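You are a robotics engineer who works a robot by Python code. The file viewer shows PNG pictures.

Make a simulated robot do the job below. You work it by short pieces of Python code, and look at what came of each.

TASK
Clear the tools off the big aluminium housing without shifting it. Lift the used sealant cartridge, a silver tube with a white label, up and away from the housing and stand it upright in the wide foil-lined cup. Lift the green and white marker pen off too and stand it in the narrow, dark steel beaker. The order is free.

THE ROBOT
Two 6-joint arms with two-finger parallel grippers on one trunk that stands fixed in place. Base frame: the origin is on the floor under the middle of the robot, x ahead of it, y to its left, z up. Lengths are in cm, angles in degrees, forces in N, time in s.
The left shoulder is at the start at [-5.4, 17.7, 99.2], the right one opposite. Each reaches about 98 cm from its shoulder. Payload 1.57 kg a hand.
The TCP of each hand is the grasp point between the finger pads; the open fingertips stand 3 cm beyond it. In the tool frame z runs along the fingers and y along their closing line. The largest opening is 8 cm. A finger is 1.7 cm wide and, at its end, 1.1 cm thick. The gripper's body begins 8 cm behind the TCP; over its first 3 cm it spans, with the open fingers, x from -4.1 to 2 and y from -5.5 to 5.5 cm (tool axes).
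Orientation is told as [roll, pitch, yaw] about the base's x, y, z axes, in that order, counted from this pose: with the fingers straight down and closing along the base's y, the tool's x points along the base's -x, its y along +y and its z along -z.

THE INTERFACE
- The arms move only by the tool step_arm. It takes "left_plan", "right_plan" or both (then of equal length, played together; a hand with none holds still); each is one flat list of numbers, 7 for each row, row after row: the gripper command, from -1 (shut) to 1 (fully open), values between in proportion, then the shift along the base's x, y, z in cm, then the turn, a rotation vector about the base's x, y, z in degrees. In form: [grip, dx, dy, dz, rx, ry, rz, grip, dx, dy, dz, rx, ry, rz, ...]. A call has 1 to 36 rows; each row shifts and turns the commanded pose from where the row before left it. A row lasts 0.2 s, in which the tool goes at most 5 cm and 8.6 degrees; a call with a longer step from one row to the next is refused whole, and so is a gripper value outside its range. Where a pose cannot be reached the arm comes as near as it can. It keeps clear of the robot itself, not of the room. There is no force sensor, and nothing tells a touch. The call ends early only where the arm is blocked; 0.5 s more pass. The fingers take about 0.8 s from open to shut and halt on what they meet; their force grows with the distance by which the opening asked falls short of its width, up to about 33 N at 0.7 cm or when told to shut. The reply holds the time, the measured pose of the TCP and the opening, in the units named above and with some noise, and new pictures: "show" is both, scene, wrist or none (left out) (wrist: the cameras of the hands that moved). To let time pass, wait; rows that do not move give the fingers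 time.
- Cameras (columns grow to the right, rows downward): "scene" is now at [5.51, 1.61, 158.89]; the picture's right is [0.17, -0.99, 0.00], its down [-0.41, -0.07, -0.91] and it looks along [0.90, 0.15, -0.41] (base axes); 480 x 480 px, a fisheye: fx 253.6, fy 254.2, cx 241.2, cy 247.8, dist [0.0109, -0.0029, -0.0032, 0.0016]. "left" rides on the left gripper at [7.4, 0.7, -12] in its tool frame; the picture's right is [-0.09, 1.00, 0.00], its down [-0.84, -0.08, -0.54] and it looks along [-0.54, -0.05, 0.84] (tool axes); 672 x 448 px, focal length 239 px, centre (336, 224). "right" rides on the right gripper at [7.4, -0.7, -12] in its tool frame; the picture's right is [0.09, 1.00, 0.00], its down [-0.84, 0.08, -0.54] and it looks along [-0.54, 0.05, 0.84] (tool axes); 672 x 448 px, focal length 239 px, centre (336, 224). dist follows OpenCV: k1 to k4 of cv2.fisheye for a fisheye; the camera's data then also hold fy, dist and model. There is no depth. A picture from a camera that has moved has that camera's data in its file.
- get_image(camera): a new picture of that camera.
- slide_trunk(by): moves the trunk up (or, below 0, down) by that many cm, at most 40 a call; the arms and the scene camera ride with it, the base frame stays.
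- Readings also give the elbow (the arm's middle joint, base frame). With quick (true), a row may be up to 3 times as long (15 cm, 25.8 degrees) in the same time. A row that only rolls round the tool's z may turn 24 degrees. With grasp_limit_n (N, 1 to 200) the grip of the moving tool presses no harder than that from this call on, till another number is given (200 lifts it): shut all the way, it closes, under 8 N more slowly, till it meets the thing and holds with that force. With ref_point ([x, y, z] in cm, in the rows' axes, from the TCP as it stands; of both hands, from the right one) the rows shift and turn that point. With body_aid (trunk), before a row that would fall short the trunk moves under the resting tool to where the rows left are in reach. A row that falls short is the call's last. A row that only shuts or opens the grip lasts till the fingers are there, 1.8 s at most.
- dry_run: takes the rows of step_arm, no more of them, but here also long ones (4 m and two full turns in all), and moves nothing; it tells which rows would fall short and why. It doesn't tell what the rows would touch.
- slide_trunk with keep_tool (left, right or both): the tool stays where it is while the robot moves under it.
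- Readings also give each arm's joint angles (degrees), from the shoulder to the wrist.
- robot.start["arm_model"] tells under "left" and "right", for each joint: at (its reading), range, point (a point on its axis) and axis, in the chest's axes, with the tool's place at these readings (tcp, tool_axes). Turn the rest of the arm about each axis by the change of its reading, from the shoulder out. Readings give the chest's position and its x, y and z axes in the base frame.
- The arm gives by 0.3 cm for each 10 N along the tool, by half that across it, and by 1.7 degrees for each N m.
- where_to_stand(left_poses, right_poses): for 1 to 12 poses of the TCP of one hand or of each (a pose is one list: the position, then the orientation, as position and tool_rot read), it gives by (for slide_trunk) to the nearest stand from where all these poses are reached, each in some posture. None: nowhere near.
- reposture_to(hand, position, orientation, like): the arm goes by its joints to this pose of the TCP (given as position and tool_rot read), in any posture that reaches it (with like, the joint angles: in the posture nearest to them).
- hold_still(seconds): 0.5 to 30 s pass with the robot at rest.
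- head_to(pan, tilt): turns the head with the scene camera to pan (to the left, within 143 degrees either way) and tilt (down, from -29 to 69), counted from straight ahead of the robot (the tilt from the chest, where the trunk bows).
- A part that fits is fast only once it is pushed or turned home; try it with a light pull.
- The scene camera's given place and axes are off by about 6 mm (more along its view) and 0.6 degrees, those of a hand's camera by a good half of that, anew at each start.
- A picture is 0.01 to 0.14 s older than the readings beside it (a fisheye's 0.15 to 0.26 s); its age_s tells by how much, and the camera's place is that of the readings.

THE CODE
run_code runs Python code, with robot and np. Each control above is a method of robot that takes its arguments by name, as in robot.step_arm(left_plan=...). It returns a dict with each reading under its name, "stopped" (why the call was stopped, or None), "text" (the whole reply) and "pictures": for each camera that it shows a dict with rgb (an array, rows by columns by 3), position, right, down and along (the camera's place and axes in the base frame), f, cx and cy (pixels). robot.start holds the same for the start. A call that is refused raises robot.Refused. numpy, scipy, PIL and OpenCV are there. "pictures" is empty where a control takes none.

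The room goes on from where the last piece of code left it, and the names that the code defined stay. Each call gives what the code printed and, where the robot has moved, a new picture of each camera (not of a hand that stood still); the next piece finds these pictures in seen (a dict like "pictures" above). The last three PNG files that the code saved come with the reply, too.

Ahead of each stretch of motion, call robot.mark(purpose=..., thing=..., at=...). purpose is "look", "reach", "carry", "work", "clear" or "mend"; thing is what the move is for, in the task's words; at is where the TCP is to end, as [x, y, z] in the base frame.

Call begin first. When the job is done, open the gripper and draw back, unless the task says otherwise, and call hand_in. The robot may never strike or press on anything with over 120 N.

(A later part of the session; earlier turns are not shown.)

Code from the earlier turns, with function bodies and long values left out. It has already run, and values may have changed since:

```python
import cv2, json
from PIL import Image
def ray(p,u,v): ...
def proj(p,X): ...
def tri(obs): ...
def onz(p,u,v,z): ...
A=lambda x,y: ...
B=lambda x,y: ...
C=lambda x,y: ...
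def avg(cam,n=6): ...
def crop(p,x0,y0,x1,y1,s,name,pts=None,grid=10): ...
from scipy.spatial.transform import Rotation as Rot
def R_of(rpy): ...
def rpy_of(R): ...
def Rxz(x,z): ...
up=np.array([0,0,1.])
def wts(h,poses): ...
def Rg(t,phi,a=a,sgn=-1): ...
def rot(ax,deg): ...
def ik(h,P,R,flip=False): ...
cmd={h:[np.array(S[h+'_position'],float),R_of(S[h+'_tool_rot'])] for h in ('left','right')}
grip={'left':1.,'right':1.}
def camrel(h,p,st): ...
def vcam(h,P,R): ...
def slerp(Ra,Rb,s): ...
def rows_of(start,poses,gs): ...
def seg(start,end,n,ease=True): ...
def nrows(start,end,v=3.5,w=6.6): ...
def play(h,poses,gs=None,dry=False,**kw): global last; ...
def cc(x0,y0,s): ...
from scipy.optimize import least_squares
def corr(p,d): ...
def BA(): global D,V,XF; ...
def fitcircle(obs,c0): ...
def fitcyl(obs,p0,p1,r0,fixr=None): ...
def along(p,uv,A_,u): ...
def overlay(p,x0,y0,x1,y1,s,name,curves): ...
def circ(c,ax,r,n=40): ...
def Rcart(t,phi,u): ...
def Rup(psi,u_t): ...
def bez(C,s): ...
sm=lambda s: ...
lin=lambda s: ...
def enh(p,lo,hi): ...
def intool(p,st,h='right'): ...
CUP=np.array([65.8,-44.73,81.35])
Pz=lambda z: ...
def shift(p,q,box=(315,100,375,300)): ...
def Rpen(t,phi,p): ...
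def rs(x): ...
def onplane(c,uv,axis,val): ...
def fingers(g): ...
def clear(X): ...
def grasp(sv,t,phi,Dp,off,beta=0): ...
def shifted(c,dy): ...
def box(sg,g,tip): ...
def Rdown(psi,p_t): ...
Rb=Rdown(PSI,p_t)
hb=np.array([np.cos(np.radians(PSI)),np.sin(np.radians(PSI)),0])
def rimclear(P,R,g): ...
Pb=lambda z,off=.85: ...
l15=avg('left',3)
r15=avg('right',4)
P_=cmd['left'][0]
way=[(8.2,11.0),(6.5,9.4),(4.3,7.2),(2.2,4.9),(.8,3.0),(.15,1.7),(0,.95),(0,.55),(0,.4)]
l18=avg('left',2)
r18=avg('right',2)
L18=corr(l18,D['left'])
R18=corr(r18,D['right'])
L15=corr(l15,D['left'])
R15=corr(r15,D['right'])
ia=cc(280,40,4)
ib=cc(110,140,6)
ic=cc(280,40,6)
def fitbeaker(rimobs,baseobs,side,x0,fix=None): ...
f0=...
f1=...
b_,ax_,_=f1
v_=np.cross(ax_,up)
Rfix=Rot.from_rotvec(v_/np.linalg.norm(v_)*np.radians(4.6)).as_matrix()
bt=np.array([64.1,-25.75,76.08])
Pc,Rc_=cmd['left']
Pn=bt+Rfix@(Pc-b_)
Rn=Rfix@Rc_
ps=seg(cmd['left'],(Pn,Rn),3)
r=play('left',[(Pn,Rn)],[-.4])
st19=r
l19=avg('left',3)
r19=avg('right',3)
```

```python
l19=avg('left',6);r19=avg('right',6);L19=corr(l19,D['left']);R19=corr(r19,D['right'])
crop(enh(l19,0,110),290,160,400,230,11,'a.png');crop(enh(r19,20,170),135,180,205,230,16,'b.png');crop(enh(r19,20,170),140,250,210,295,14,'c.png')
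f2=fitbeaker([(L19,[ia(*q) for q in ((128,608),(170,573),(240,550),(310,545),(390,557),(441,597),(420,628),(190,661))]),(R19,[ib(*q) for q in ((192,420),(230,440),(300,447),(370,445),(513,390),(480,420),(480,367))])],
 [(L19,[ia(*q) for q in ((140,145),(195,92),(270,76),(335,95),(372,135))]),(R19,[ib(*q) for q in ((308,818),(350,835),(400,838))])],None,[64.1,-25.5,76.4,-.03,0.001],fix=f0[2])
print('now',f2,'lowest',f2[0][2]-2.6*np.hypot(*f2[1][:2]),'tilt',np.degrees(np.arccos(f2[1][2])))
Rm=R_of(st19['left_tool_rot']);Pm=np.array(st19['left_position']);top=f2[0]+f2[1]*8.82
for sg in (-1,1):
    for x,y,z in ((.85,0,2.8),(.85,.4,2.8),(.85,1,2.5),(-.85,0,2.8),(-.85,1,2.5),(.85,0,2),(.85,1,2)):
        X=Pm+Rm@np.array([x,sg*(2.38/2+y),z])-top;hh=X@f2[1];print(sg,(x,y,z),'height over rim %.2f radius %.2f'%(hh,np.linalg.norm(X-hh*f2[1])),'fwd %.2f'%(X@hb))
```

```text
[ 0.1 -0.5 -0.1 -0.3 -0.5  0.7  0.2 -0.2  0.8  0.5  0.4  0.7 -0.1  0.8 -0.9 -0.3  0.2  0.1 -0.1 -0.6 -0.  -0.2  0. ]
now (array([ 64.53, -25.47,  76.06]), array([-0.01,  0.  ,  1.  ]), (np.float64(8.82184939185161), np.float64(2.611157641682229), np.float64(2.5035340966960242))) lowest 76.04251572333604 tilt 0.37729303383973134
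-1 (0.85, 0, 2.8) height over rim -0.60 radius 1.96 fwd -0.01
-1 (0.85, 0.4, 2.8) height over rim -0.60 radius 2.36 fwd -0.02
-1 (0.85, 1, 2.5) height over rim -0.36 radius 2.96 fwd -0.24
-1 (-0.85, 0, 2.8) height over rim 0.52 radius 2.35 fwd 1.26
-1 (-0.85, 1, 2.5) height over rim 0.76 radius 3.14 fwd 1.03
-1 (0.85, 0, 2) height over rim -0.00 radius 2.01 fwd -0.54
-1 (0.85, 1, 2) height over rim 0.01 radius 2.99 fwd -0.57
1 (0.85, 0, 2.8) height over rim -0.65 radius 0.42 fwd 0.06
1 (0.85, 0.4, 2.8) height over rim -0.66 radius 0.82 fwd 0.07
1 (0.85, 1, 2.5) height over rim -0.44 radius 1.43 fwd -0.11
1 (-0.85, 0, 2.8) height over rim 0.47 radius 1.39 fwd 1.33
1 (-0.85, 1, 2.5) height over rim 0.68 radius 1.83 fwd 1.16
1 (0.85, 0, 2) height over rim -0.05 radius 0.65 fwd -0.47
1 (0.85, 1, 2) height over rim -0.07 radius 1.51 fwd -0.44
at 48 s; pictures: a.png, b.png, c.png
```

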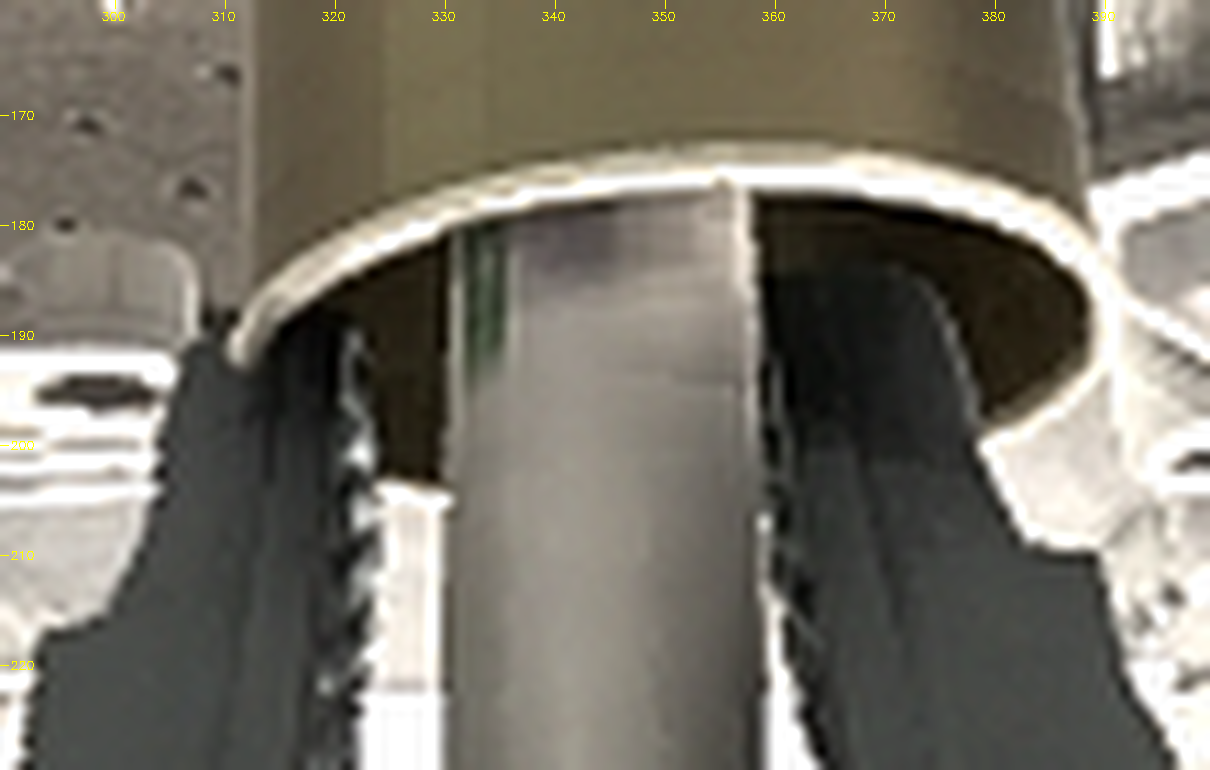

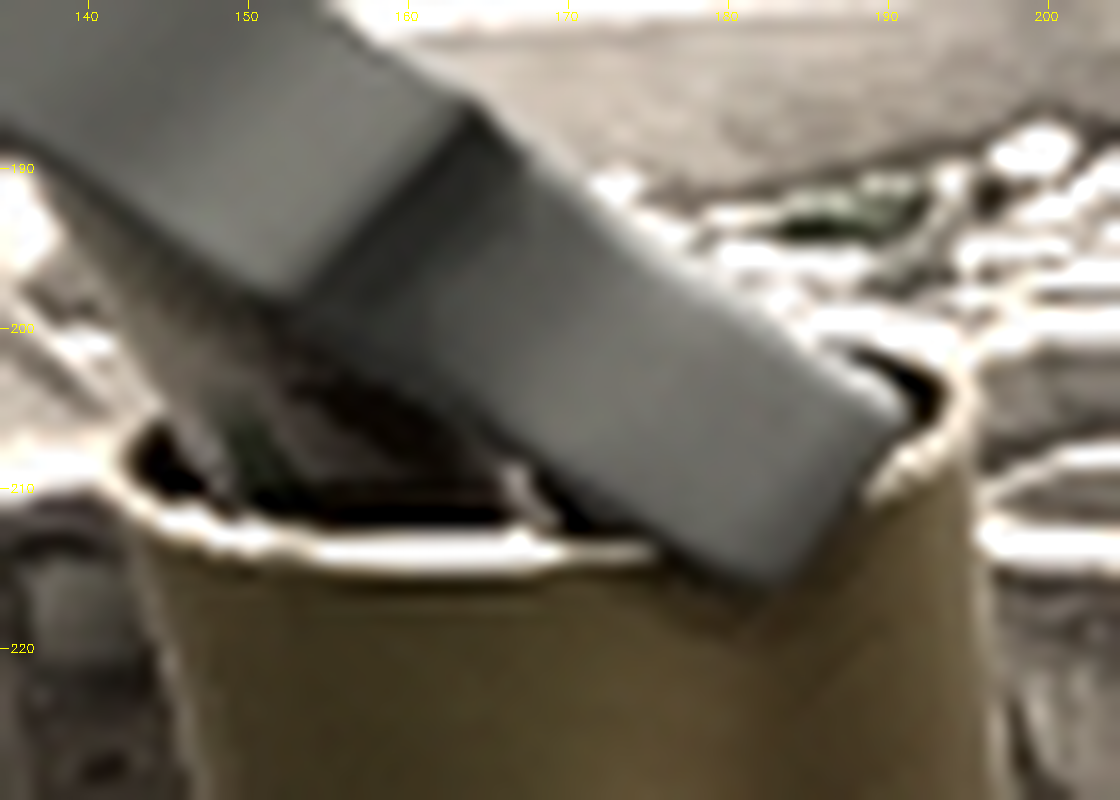

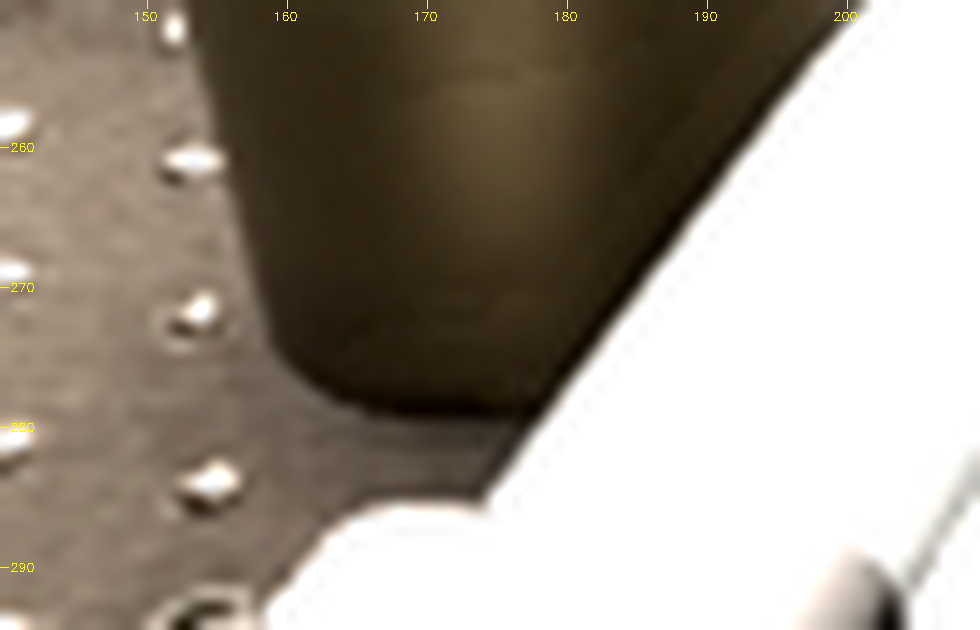

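```python
Pc,Rn=cmd['left']
ps=[(Pc+[0,0,z],Rn) for z in (.25,.55,.85,1.0)]
robot.mark(purpose='mend',thing='steel beaker',at=[float(x) for x in ps[-1][0]])
r=play('left',ps);st20=r
l20=avg('left',3);r20=avg('right',3)
crop(enh(l20,0,170),280,30,400,290,4,'a.png');crop(r20,110,140,230,300,6,'b.png')
```

```text
stopped None | pos [ 63.11 -25.6   88.07] err [-0.11  0.    0.04] rot err [-0.17  0.13  0.29] gap 2.38 q [-33.8, 47.6, 0.0, 108.6, -10.8, 41.9, 10.9] chest [-8.34, -0.01, 99.67]
at 49 s; pictures: scene, left, a.png, b.png
```

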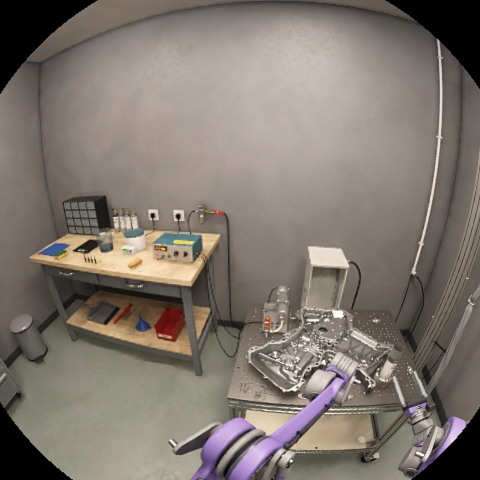

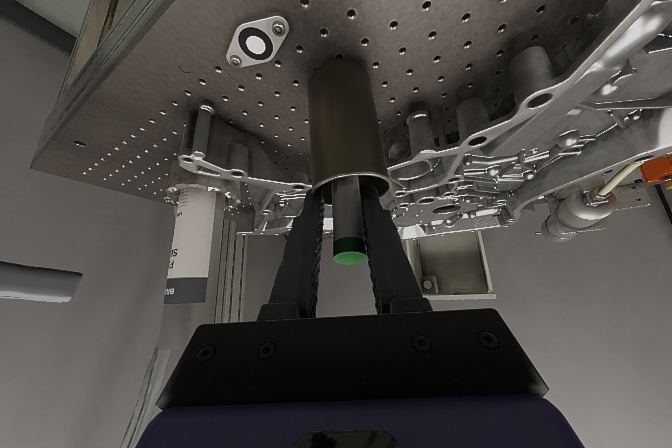

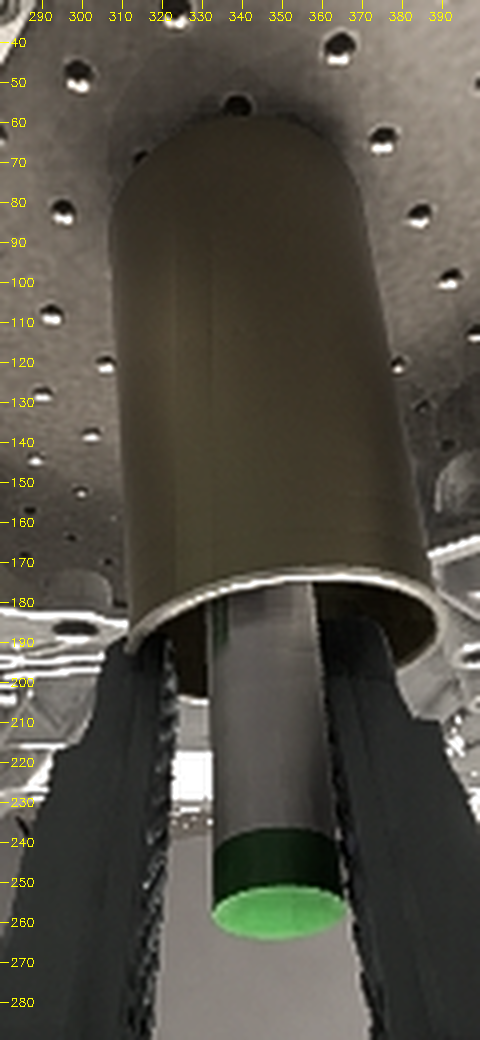

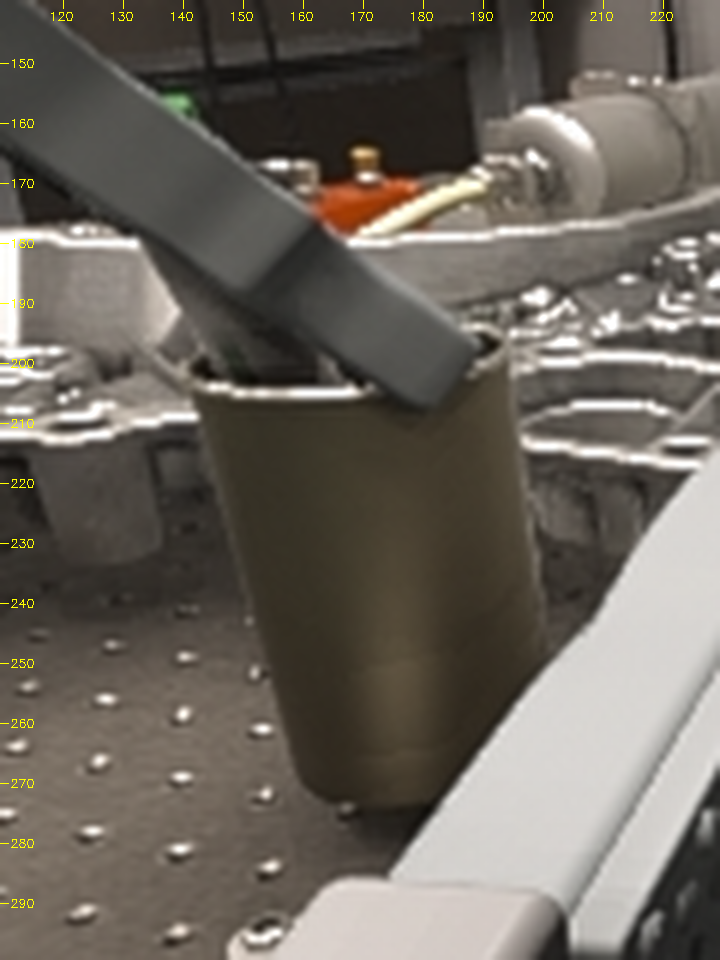

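```python
from scipy.spatial import cKDTree
def boxpts(x0,x1,y0,y1,z0,z1,st=.7):
    g=np.array(np.meshgrid(np.linspace(x0,x1,max(2,int((x1-x0)/st)+1)),np.linspace(y0,y1,max(2,int((y1-y0)/st)+1)),np.linspace(z0,z1,max(2,int((z1-z0)/st)+1)))).reshape(3,-1).T;return g
def handpts(g):
    cy=[(r*np.cos(t),r*np.sin(t),z) for z in np.arange(-25,-10.9,1) for r in [3.6 if z>-17 else 5] for t in np.linspace(0,6.28,24)]
    return np.vstack([boxpts(-.85,.85,g/2,g/2+1.4,-8,2.9),boxpts(-.85,.85,-g/2-1.4,-g/2,-8,2.9),boxpts(-4.1,2,-5.5,5.5,-11,-8),boxpts(2,10,-2.8,2.8,-15.5,-11.5),cy])
Ldown=(Pc+[0,0,.05],Rn)
LT_=cKDTree(Ldown[0]+handpts(2.4)@Rn.T)
poly=np.array([[59.6,-37.2],[60.2,-38.6],[64.1,-36.9],[69.7,-34.2],[72.1,-31.6],[72.4,-27.1],[70.5,-22.5],[71.2,-17.3],[68.4,-13.9],[62.5,-11.5]])
HP=np.array([np.r_[a_+(b_-a_)*s,z] for a_,b_ in zip(poly[:-1],poly[1:]) for s in np.linspace(0,1,12) for z in np.arange(76,80.4,.6)]);HT=cKDTree(HP)
def chk(P,R,g):
    X=P+handpts(g)@R.T
    tb=np.hypot(np.maximum(0,54.3-X[:,0]),np.maximum(0,X[:,2]-76.2)).min()
    ca=np.hypot(np.maximum(0,np.hypot(*(X[:,:2]-CUP[:2]).T)-np.where(X[:,2]<82,3.7,2.3)),np.maximum(0,X[:,2]-96.5)).min()
    return np.round([LT_.query(X)[0].min(),HT.query(X)[0].min()-1.1,tb,ca],1)
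BN=np.array([64.5,-25.5])
def Rside(psi,th):
    h=np.array([np.cos(np.radians(psi)),np.sin(np.radians(psi)),0]);return Rxz(up,h*np.cos(np.radians(th))-up*np.sin(np.radians(th)))
print('left hand, housing, table, cartridge')
for psi in (25,30,35,40):
    for th,z in ((0,81.5),(5,80.6),(10,79.8),(15,79)):
        R=Rside(psi,th);P=np.r_[BN,z]-1.5*R[:,2];print(psi,th,z,chk(P,R,7),ik('right',P,R)[0],wts('right',[list(P)+list(rpy_of(R))]))
```

```text
left hand, housing, table, cartridge
solution.py:74: UserWarning: Gimbal lock detected. Setting third angle to zero since it is not possible to uniquely determine all angles.
25 0 81.5 [2.4 1.9 1.2 9. ] [ 19.2  59.1 153.4 100.5  44.9  79.1] 0.0
25 5 80.6 [2.2 1.9 1.1 9. ] [ 19.2  57.3 152.4  93.4  44.2  84.1] 0.0
25 10 79.8 [1.2 1.9 1.2 9. ] [ 19.1  55.5 151.1  86.2  43.7  89.3] 0.0
25 15 79 [0.3 1.9 1.3 9. ] [ 18.8  53.8 149.6  79.   43.6  94.6] 0.0
30 0 81.5 [2.6 1.1 1.2 8.1] [ 20.7  60.1 150.9  99.1  51.3  80.2] 0.0
30 5 80.6 [2.6 1.1 1.1 8.1] [ 20.7  58.3 150.   92.7  50.6  84.2] 0.0
30 10 79.8 [1.7 1.1 1.2 8.1] [ 20.5  56.5 148.8  86.2  50.1  88.4] 0.0
30 15 79 [0.8 1.1 1.3 8.1] [ 20.2  54.9 147.3  79.6  49.9  92.6] 0.0
35 0 81.5 [2.7 0.2 1.2 7.3] [ 21.9  61.2 148.2  97.9  57.4  81. ] 0.0
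35 5 80.6 [3.2 0.2 1.1 7.3] [ 21.9  59.5 147.3  92.   56.8  84.2] 0.0
35 10 79.8 [2.4 0.2 1.2 7.3] [ 21.7  57.8 146.2  86.   56.3  87.5] 0.0
35 15 79 [1.4 0.2 1.3 7.3] [ 21.4  56.1 144.8  80.   55.9  90.9] 0.0
40 0 81.5 [ 2.9 -0.7  1.2  6.4] [ 22.9  62.6 145.2  97.   63.4  81.6] 0.0
40 5 80.6 [ 3.4 -0.8  1.1  6.4] [ 22.9  60.9 144.4  91.4  62.8  84.1] 0.0
40 10 79.8 [ 3.1 -0.8  1.2  6.4] [ 22.8  59.2 143.3  85.8  62.2  86.7] 0.0
40 15 79 [ 2.2 -0.7  1.3  6.4] [ 22.4  57.6 142.1  80.1  61.7  89.4] 0.0
at 49 s; pictures: scene
```

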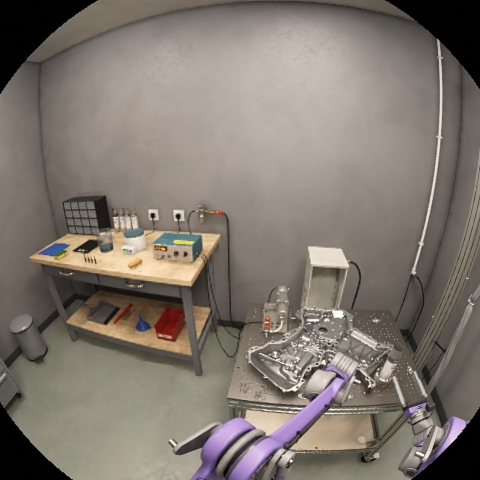

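```python
s20=avg('scene',4);S20=corr(s20,D['scene'])
def boxedges(P,R,x0,x1,y0,y1,z0,z1):
    c=lambda x,y,z:P+R@np.array([x,y,z])
    return [[c(x0,y0,z),c(x1,y0,z),c(x1,y1,z),c(x0,y1,z),c(x0,y0,z)] for z in (z0,z1)]+[[c(x,y,z0),c(x,y,z1)] for x in (x0,x1) for y in (y0,y1)]
cur=[]
for h in ('left','right'):
    P,R=np.array(st20[h+'_position']),R_of(st20[h+'_tool_rot'])
    cur+=boxedges(P,R,-4.1,2,-5.5,5.5,-11,-8)+boxedges(P,R,2,10,-2.8,2.8,-15.5,-11.5)
overlay(S20,290,330,470,480,7,'a.png',cur)
Rs=Rside(27,3);Ps=np.r_[BN,81.2]-1.5*Rs[:,2];Pps=Ps-6.5*Rs[:,2]+[0,0,.5]
Pr0,Rr0=cmd['right'];N=11;rp=[];rg=[]
for i in range(1,N+1):
    s=i/N;e=.4*s+.6*sm(s)
    rp.append((bez([Pr0,Pr0+[-2,6,-1],Pps+[-4,-3,2],Pps],e),slerp(Rr0,Rs,sm(s))));rg.append(1-.2*s)
    print(rp[-1][0],chk(*rp[-1],8),ik('right',*rp[-1])[0])
lp=[(Pc+[0,0,z],Rn) for z in (.75,.45,.2,.08)]+[(Pc+[0,0,.05],Rn)]*(N-4)
fin=seg(rp[-1],(Ps,Rs),4)
for q in fin: print(q[0],chk(*q,7.2))
print(robot.dry_run(left_plan=rows_of(cmd['left'],lp+[lp[-1]]*4,[-.4]*(N+4)),right_plan=rows_of(cmd['right'],rp+fin,rg+[.8]*4))['text'])
```

```text
[ 54.08 -45.86  90.44] [11.8  9.7 11.   6.9] [ 39.   51.1 153.5 112.   51.9  74.4]
[ 53.75 -44.42  90.05] [10.6  9.2 10.9  6.6] [ 38.3  50.6 154.9 110.9  52.1  75. ]
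[ 53.48 -42.55  89.4 ] [ 9.1  8.6 10.6  6.2] [ 37.3  50.4 156.5 109.2  52.4  75.8]
[ 53.36 -40.36  88.49] [ 7.4  7.9 10.1  5.9] [ 35.9  50.4 158.1 107.1  52.7  76.8]
[ 53.47 -38.01  87.36] [5.8 6.4 9.2 6. ] [ 34.1  50.8 159.5 104.9  52.8  77.9]
[ 53.83 -35.68  86.12] [5.3 4.5 8.2 6.6] [ 32.2  51.4 160.4 102.6  52.9  79.1]
[ 54.42 -33.57  84.91] [5.5 2.9 6.9 7.5] [ 30.3  52.3 160.7 100.4  52.9  80.2]
[ 55.19 -31.82  83.85] [5.3 2.  5.6 8.5] [ 28.5  53.1 160.4  98.4  52.9  81.3]
[ 56.02 -30.5   83.02] [5.2 1.9 4.4 9.4] [ 27.1  53.9 159.7  96.8  52.9  82.2]
[ 56.8  -29.62  82.45] [4.1 1.9 3.5 8.4] [ 26.   54.5 158.8  95.7  52.8  82.8]
[ 57.38 -29.13  82.12] [3.5 1.9 2.8 8.6] [ 25.3  55.  158.2  95.4  52.5  83. ]
[ 58.56 -28.53  81.95] [2.6 2.3 2.1 9. ]
[ 60.27 -27.65  81.7 ] [2.5 2.2 1.8 9. ]
[ 61.99 -26.78  81.45] [2.6 1.9 1.6 8.9]
[ 63.17 -26.18  81.28] [2.7 1.6 1.4 8.7]
every row is in reach
at 49 s; pictures: scene, a.png
```

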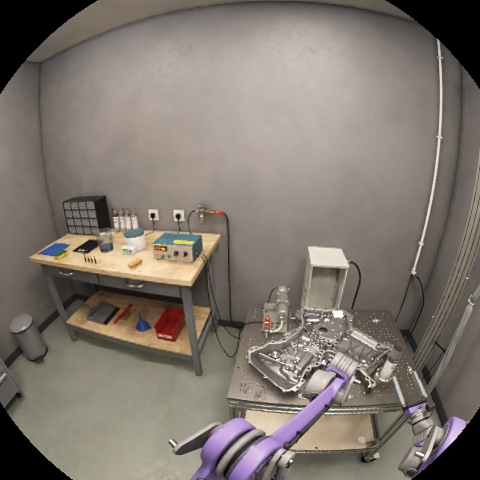

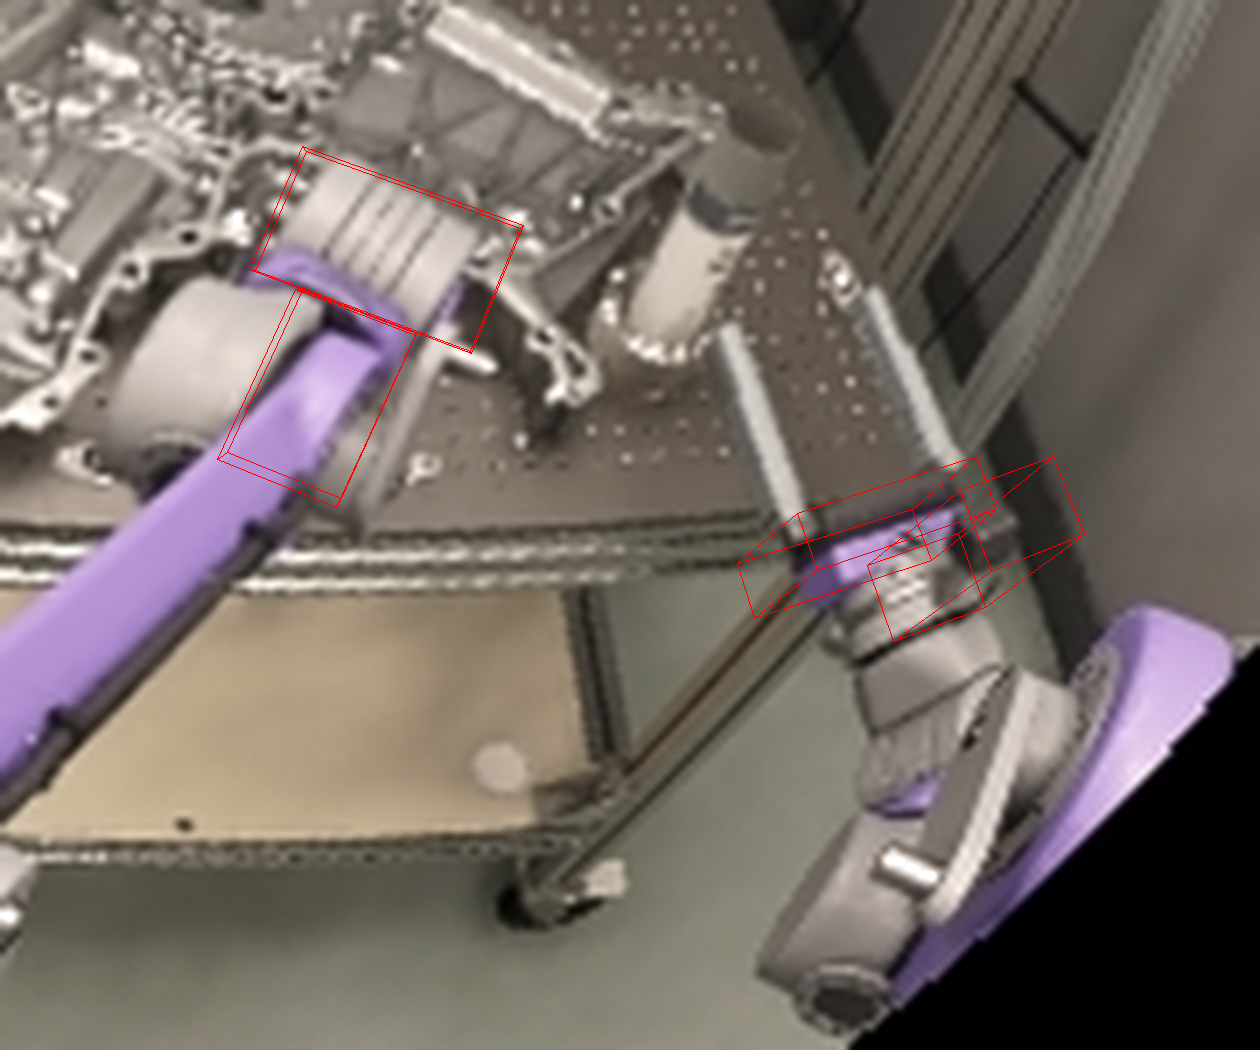

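```python
def play2(lp,lg,rp,rg,**kw):
    r=robot.step_arm(left_plan=rows_of(cmd['left'],lp,lg),right_plan=rows_of(cmd['right'],rp,rg),**kw)
    for h,ps_,g_ in (('left',lp,lg),('right',rp,rg)):
        cmd[h]=[np.array(ps_[-1][0],float),ps_[-1][1]];grip[h]=g_[-1]
        Pm=np.array(r[h+'_position']);Rm=R_of(r[h+'_tool_rot'])
        print(h,'stopped',r['stopped'],Pm,'err',Pm-cmd[h][0],np.degrees(Rot.from_matrix(Rm@cmd[h][1].T).as_rotvec()),'gap',r[h+'_finger_gap'])
    return r
robot.mark(purpose='mend',thing='steel beaker',at=[float(x) for x in Ps])
r=play2(lp,[-.4]*N,rp,rg);st21=r
l21=avg('left',3);r21=avg('right',3);L21=corr(l21,D['left']);R21=corr(r21,D['right'])
cur=[circ(np.r_[BN,76.05],up,2.5),circ(np.r_[BN,84.87],up,2.61)]
overlay(L21,130,0,480,300,3,'a.png',cur);overlay(R21,200,60,480,330,3.5,'b.png',cur)
```

```text
left stopped None [ 63.14 -25.49  86.94] err [-0.08  0.11 -0.14] [-0.17  0.13  0.29] gap 2.38
right stopped None [ 57.33 -29.01  82.12] err [-0.05  0.12  0.  ] [ 0.12  0.06 -0.3 ] gap 7.18
at 52 s; pictures: scene, right, left, a.png, b.png
```

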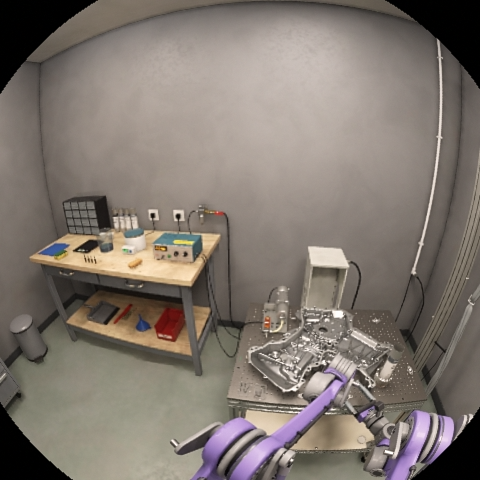

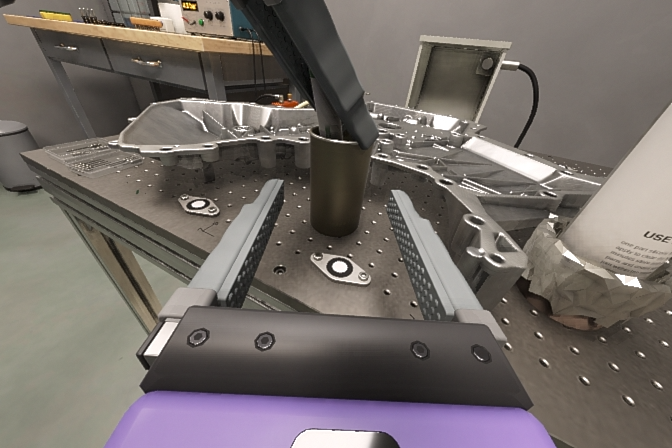

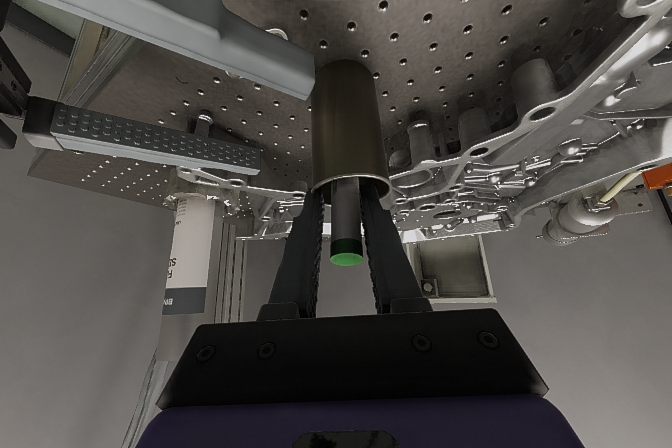

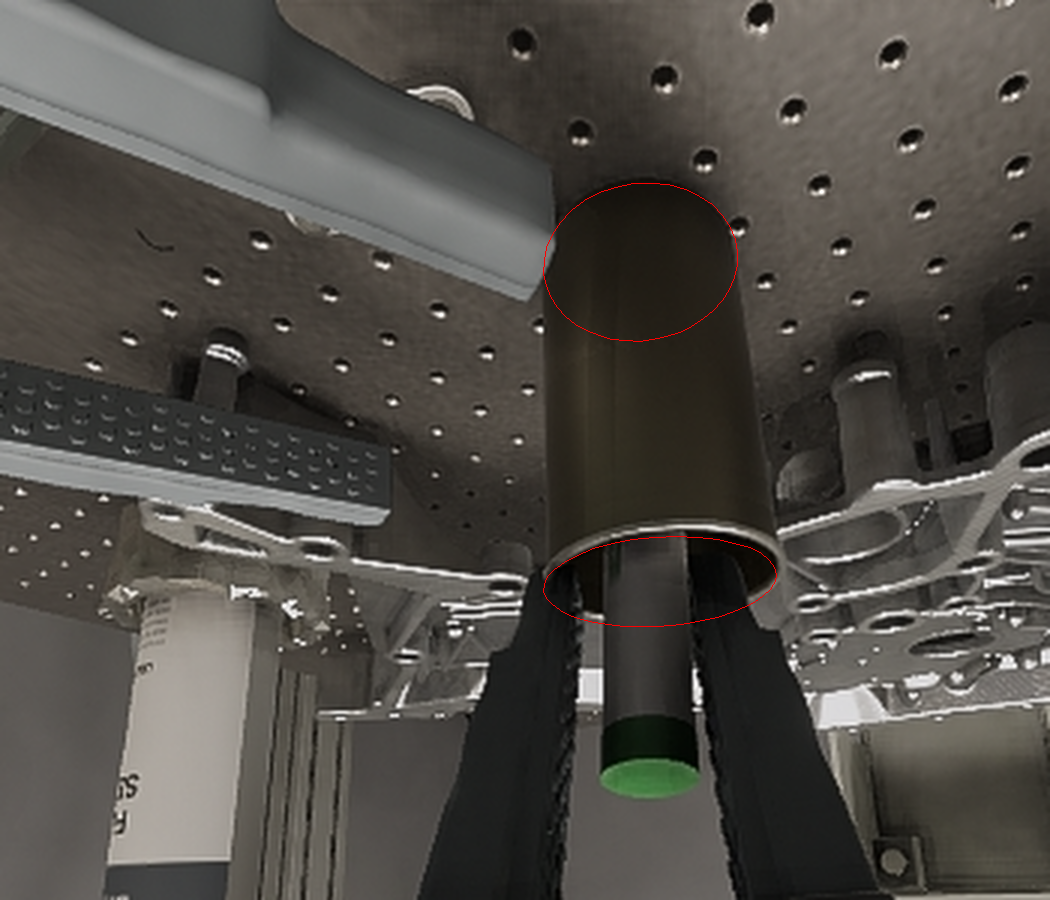

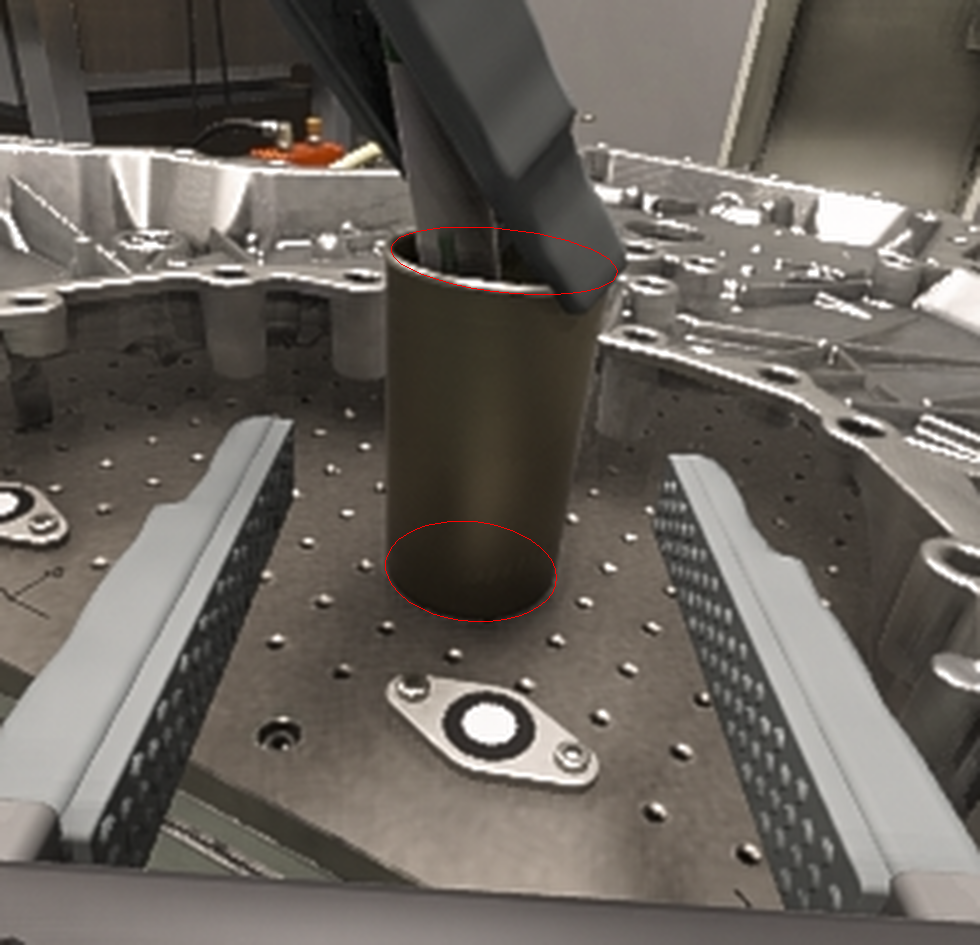

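```python
fin=seg(cmd['right'],(Ps+[-.05,0,0],Rs),5)
robot.mark(purpose='mend',thing='steel beaker',at=[float(x) for x in Ps])
r=play('right',fin+[fin[-1]],[.8,.75,.7,.6,.55,-1.],grasp_limit_n=25);st22=r
print(r['left_position'],r['left_finger_gap'])
l22=avg('left',3);r22=avg('right',3)
crop(enh(l22,0,170),230,20,450,290,4,'a.png');crop(r22,250,60,440,300,4,'b.png')
```

```text
stopped None | pos [ 63.16 -26.28  81.24] err [ 0.04 -0.1  -0.04] rot err [ 0.19  0.09 -0.21] gap 4.99 q [20.0, 57.9, 0.0, 151.8, 95.9, 47.1, 82.5] chest [-8.35, -0.01, 99.66]
[63.13, -25.48, 86.92] 2.36
at 55 s; pictures: scene, right, a.png, b.png
```

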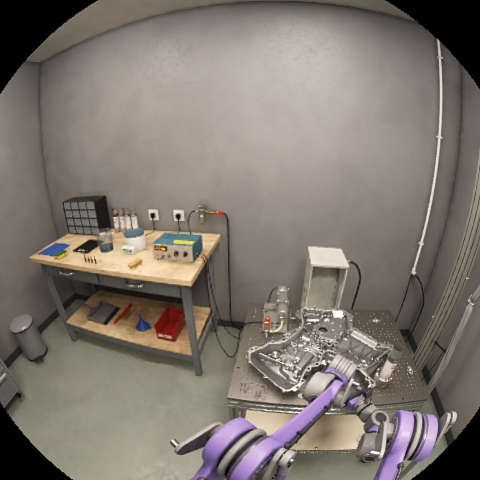

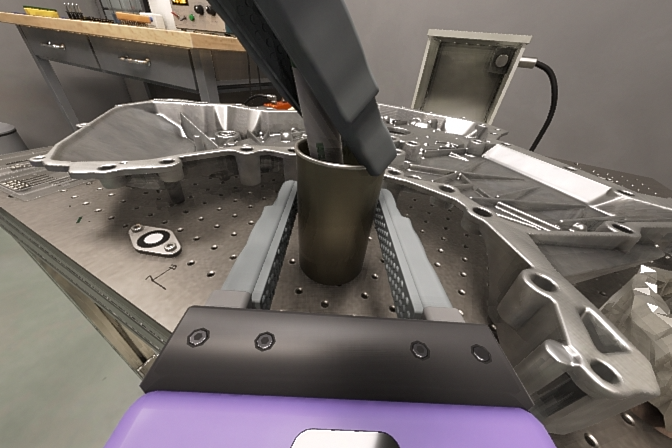

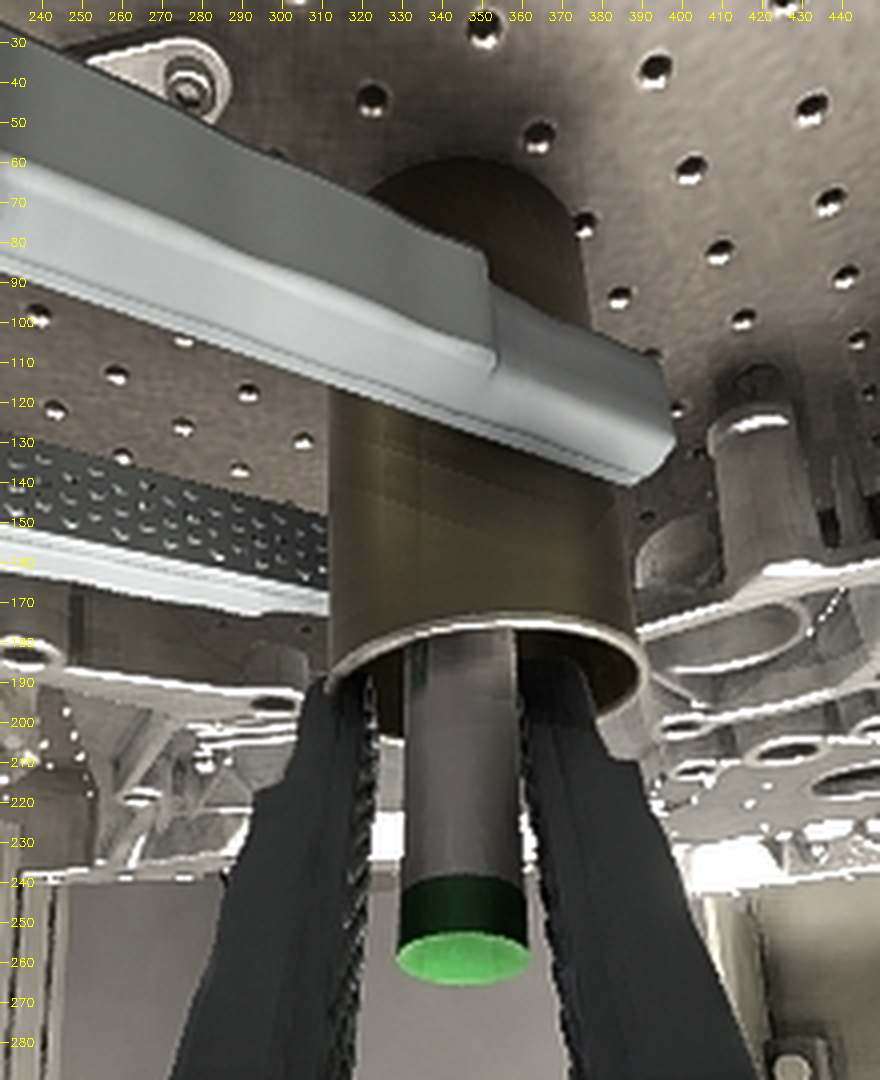

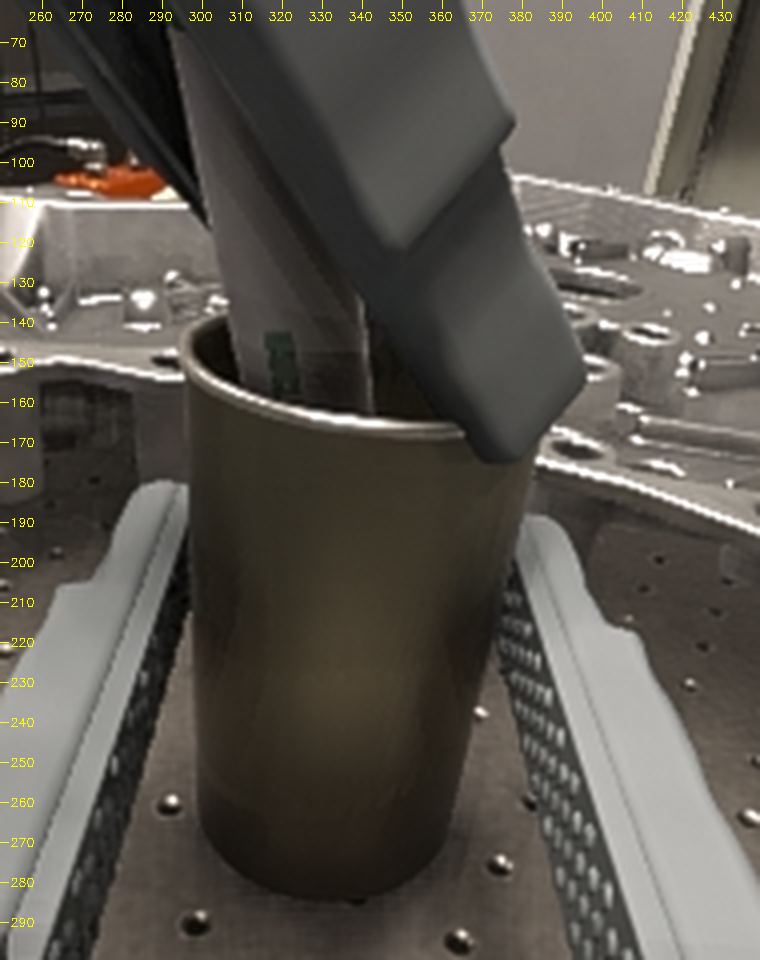

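```python
Pl=cmd['left'][0]
ps=[(Pl+[0,0,z],Rn) for z in (.2,.45,.75,1.05,1.35,1.6)]
robot.mark(purpose='mend',thing='steel beaker',at=[float(x) for x in ps[-1][0]])
r=play('left',ps);st23=r
print(r['right_position'],r['right_finger_gap'],r['right_tool_rot'],st22['right_tool_rot'])
l23=avg('left',3);r23=avg('right',3)
crop(enh(l23,0,170),230,20,450,290,4,'a.png');crop(r23,250,60,440,300,4,'b.png')
```

```text
stopped None | pos [ 63.15 -25.49  88.74] err [-0.07  0.11  0.06] rot err [-0.03  0.06  0.42] gap 2.38 q [-33.8, 46.9, 0.0, 107.8, -10.9, 41.9, 11.0] chest [-8.35, -0.01, 99.66]
[63.0, -26.2, 81.25] 5.34 [-1.1, 87.3, -154.2] [-3.9, 87.0, -157.1]
at 57 s; pictures: scene, left, a.png, b.png
```

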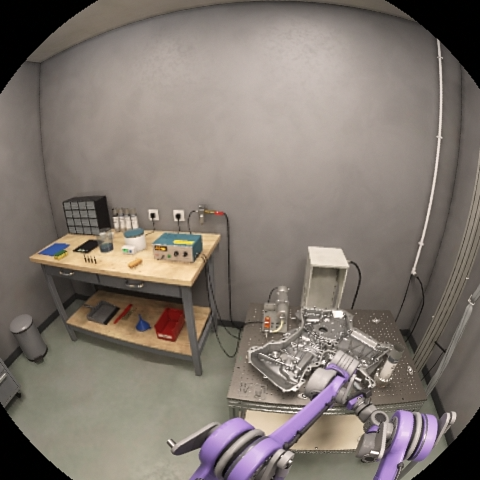

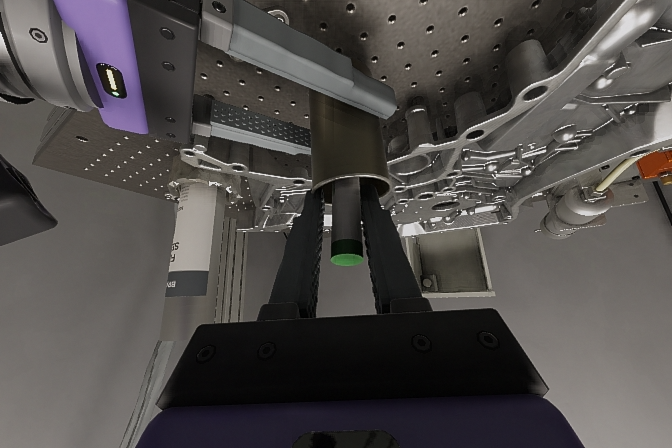

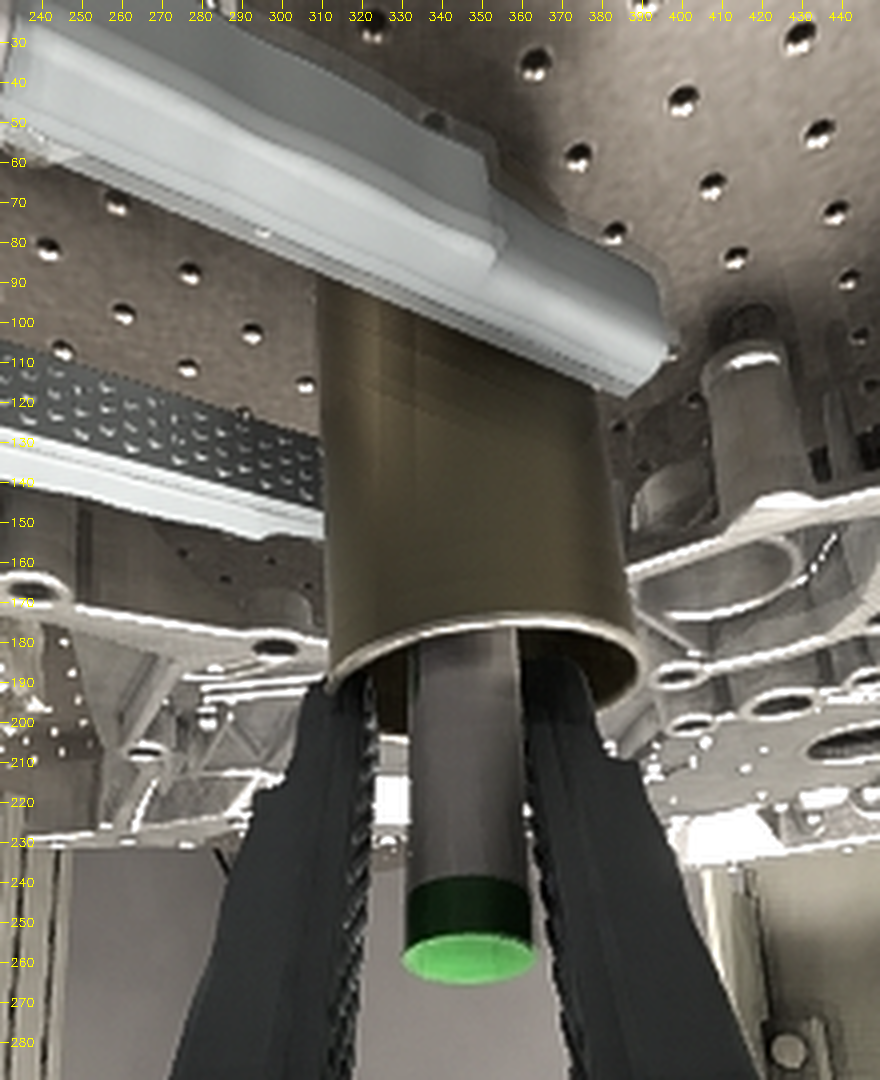

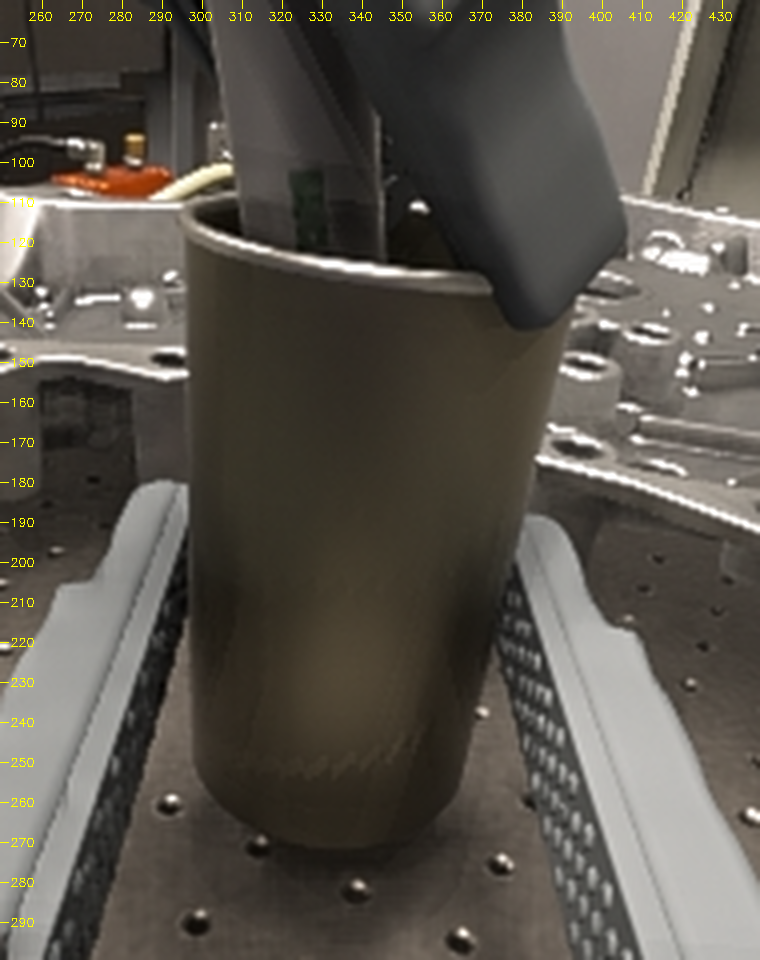

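```python
for i in range(3):
    r=robot.hold_still(seconds=.5);print(r['t'],r['left_position'],r['left_finger_gap'],r['right_position'],r['right_finger_gap'],r['right_joint angles'])
print(st22['right_joint angles'],st23['right_joint angles']);print(st23['text'])
fr=[robot.get_image(camera='left')['pictures']['left'] for i in range(3)]
Image.fromarray(np.hstack([cv2.resize(enh(f,0,170)['rgb'][20:220,280:420],None,fx=3.5,fy=3.5,interpolation=cv2.INTER_CUBIC) for f in fr])).save('a.png')
r24=avg('right',3);crop(enh(r24,0,160),330,90,420,170,11,'b.png')
```

```text
57.1 [63.15, -25.49, 88.72] 2.37 [63.14, -26.22, 81.3] 4.9 [20.0, 58.1, 0.0, 151.9, 96.1, 47.0, 82.3]
57.7 [63.15, -25.49, 88.71] 2.37 [63.13, -26.22, 81.3] 4.9 [20.0, 58.1, 0.0, 151.9, 96.1, 47.0, 82.3]
58.2 [63.15, -25.49, 88.72] 2.37 [63.13, -26.21, 81.3] 4.9 [20.0, 58.1, 0.0, 151.9, 96.1, 47.0, 82.3]
[20.0, 57.9, 0.0, 151.8, 95.9, 47.1, 82.5] [19.9, 58.1, 0.0, 151.9, 96.1, 47.0, 82.2]
t: 56.5
left_position: [63.15, -25.49, 88.74]
left_tool_rot: [-1.3, -41.7, -25.7]
left_finger_gap: 2.38
left_joint angles: [-33.8, 46.9, 0.0, 107.8, -10.9, 41.9, 11.0]
left_elbow: [18.25, 3.85, 119.49]
right_position: [63.0, -26.2, 81.25]
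right_tool_rot: [-1.1, 87.3, -154.2]
right_finger_gap: 5.34
right_joint angles: [19.9, 58.1, 0.0, 151.9, 96.1, 47.0, 82.2]
right_elbow: [24.52, -27.65, 113.31]
left joints allow a turn about the tool's z of: [180.0, -160.0]
trunk travel left (down, up): [-27.5, 5.3]
chest position: [-8.35, -0.01, 99.66]
chest axes: [[0.9899, 0.0, -0.1419], [0.0, 1.0, 0.0], [0.1419, 0.0, 0.9899]]
head pan, tilt: [9.5, 24.4]
at 58 s; pictures: scene, a.png, b.png
```

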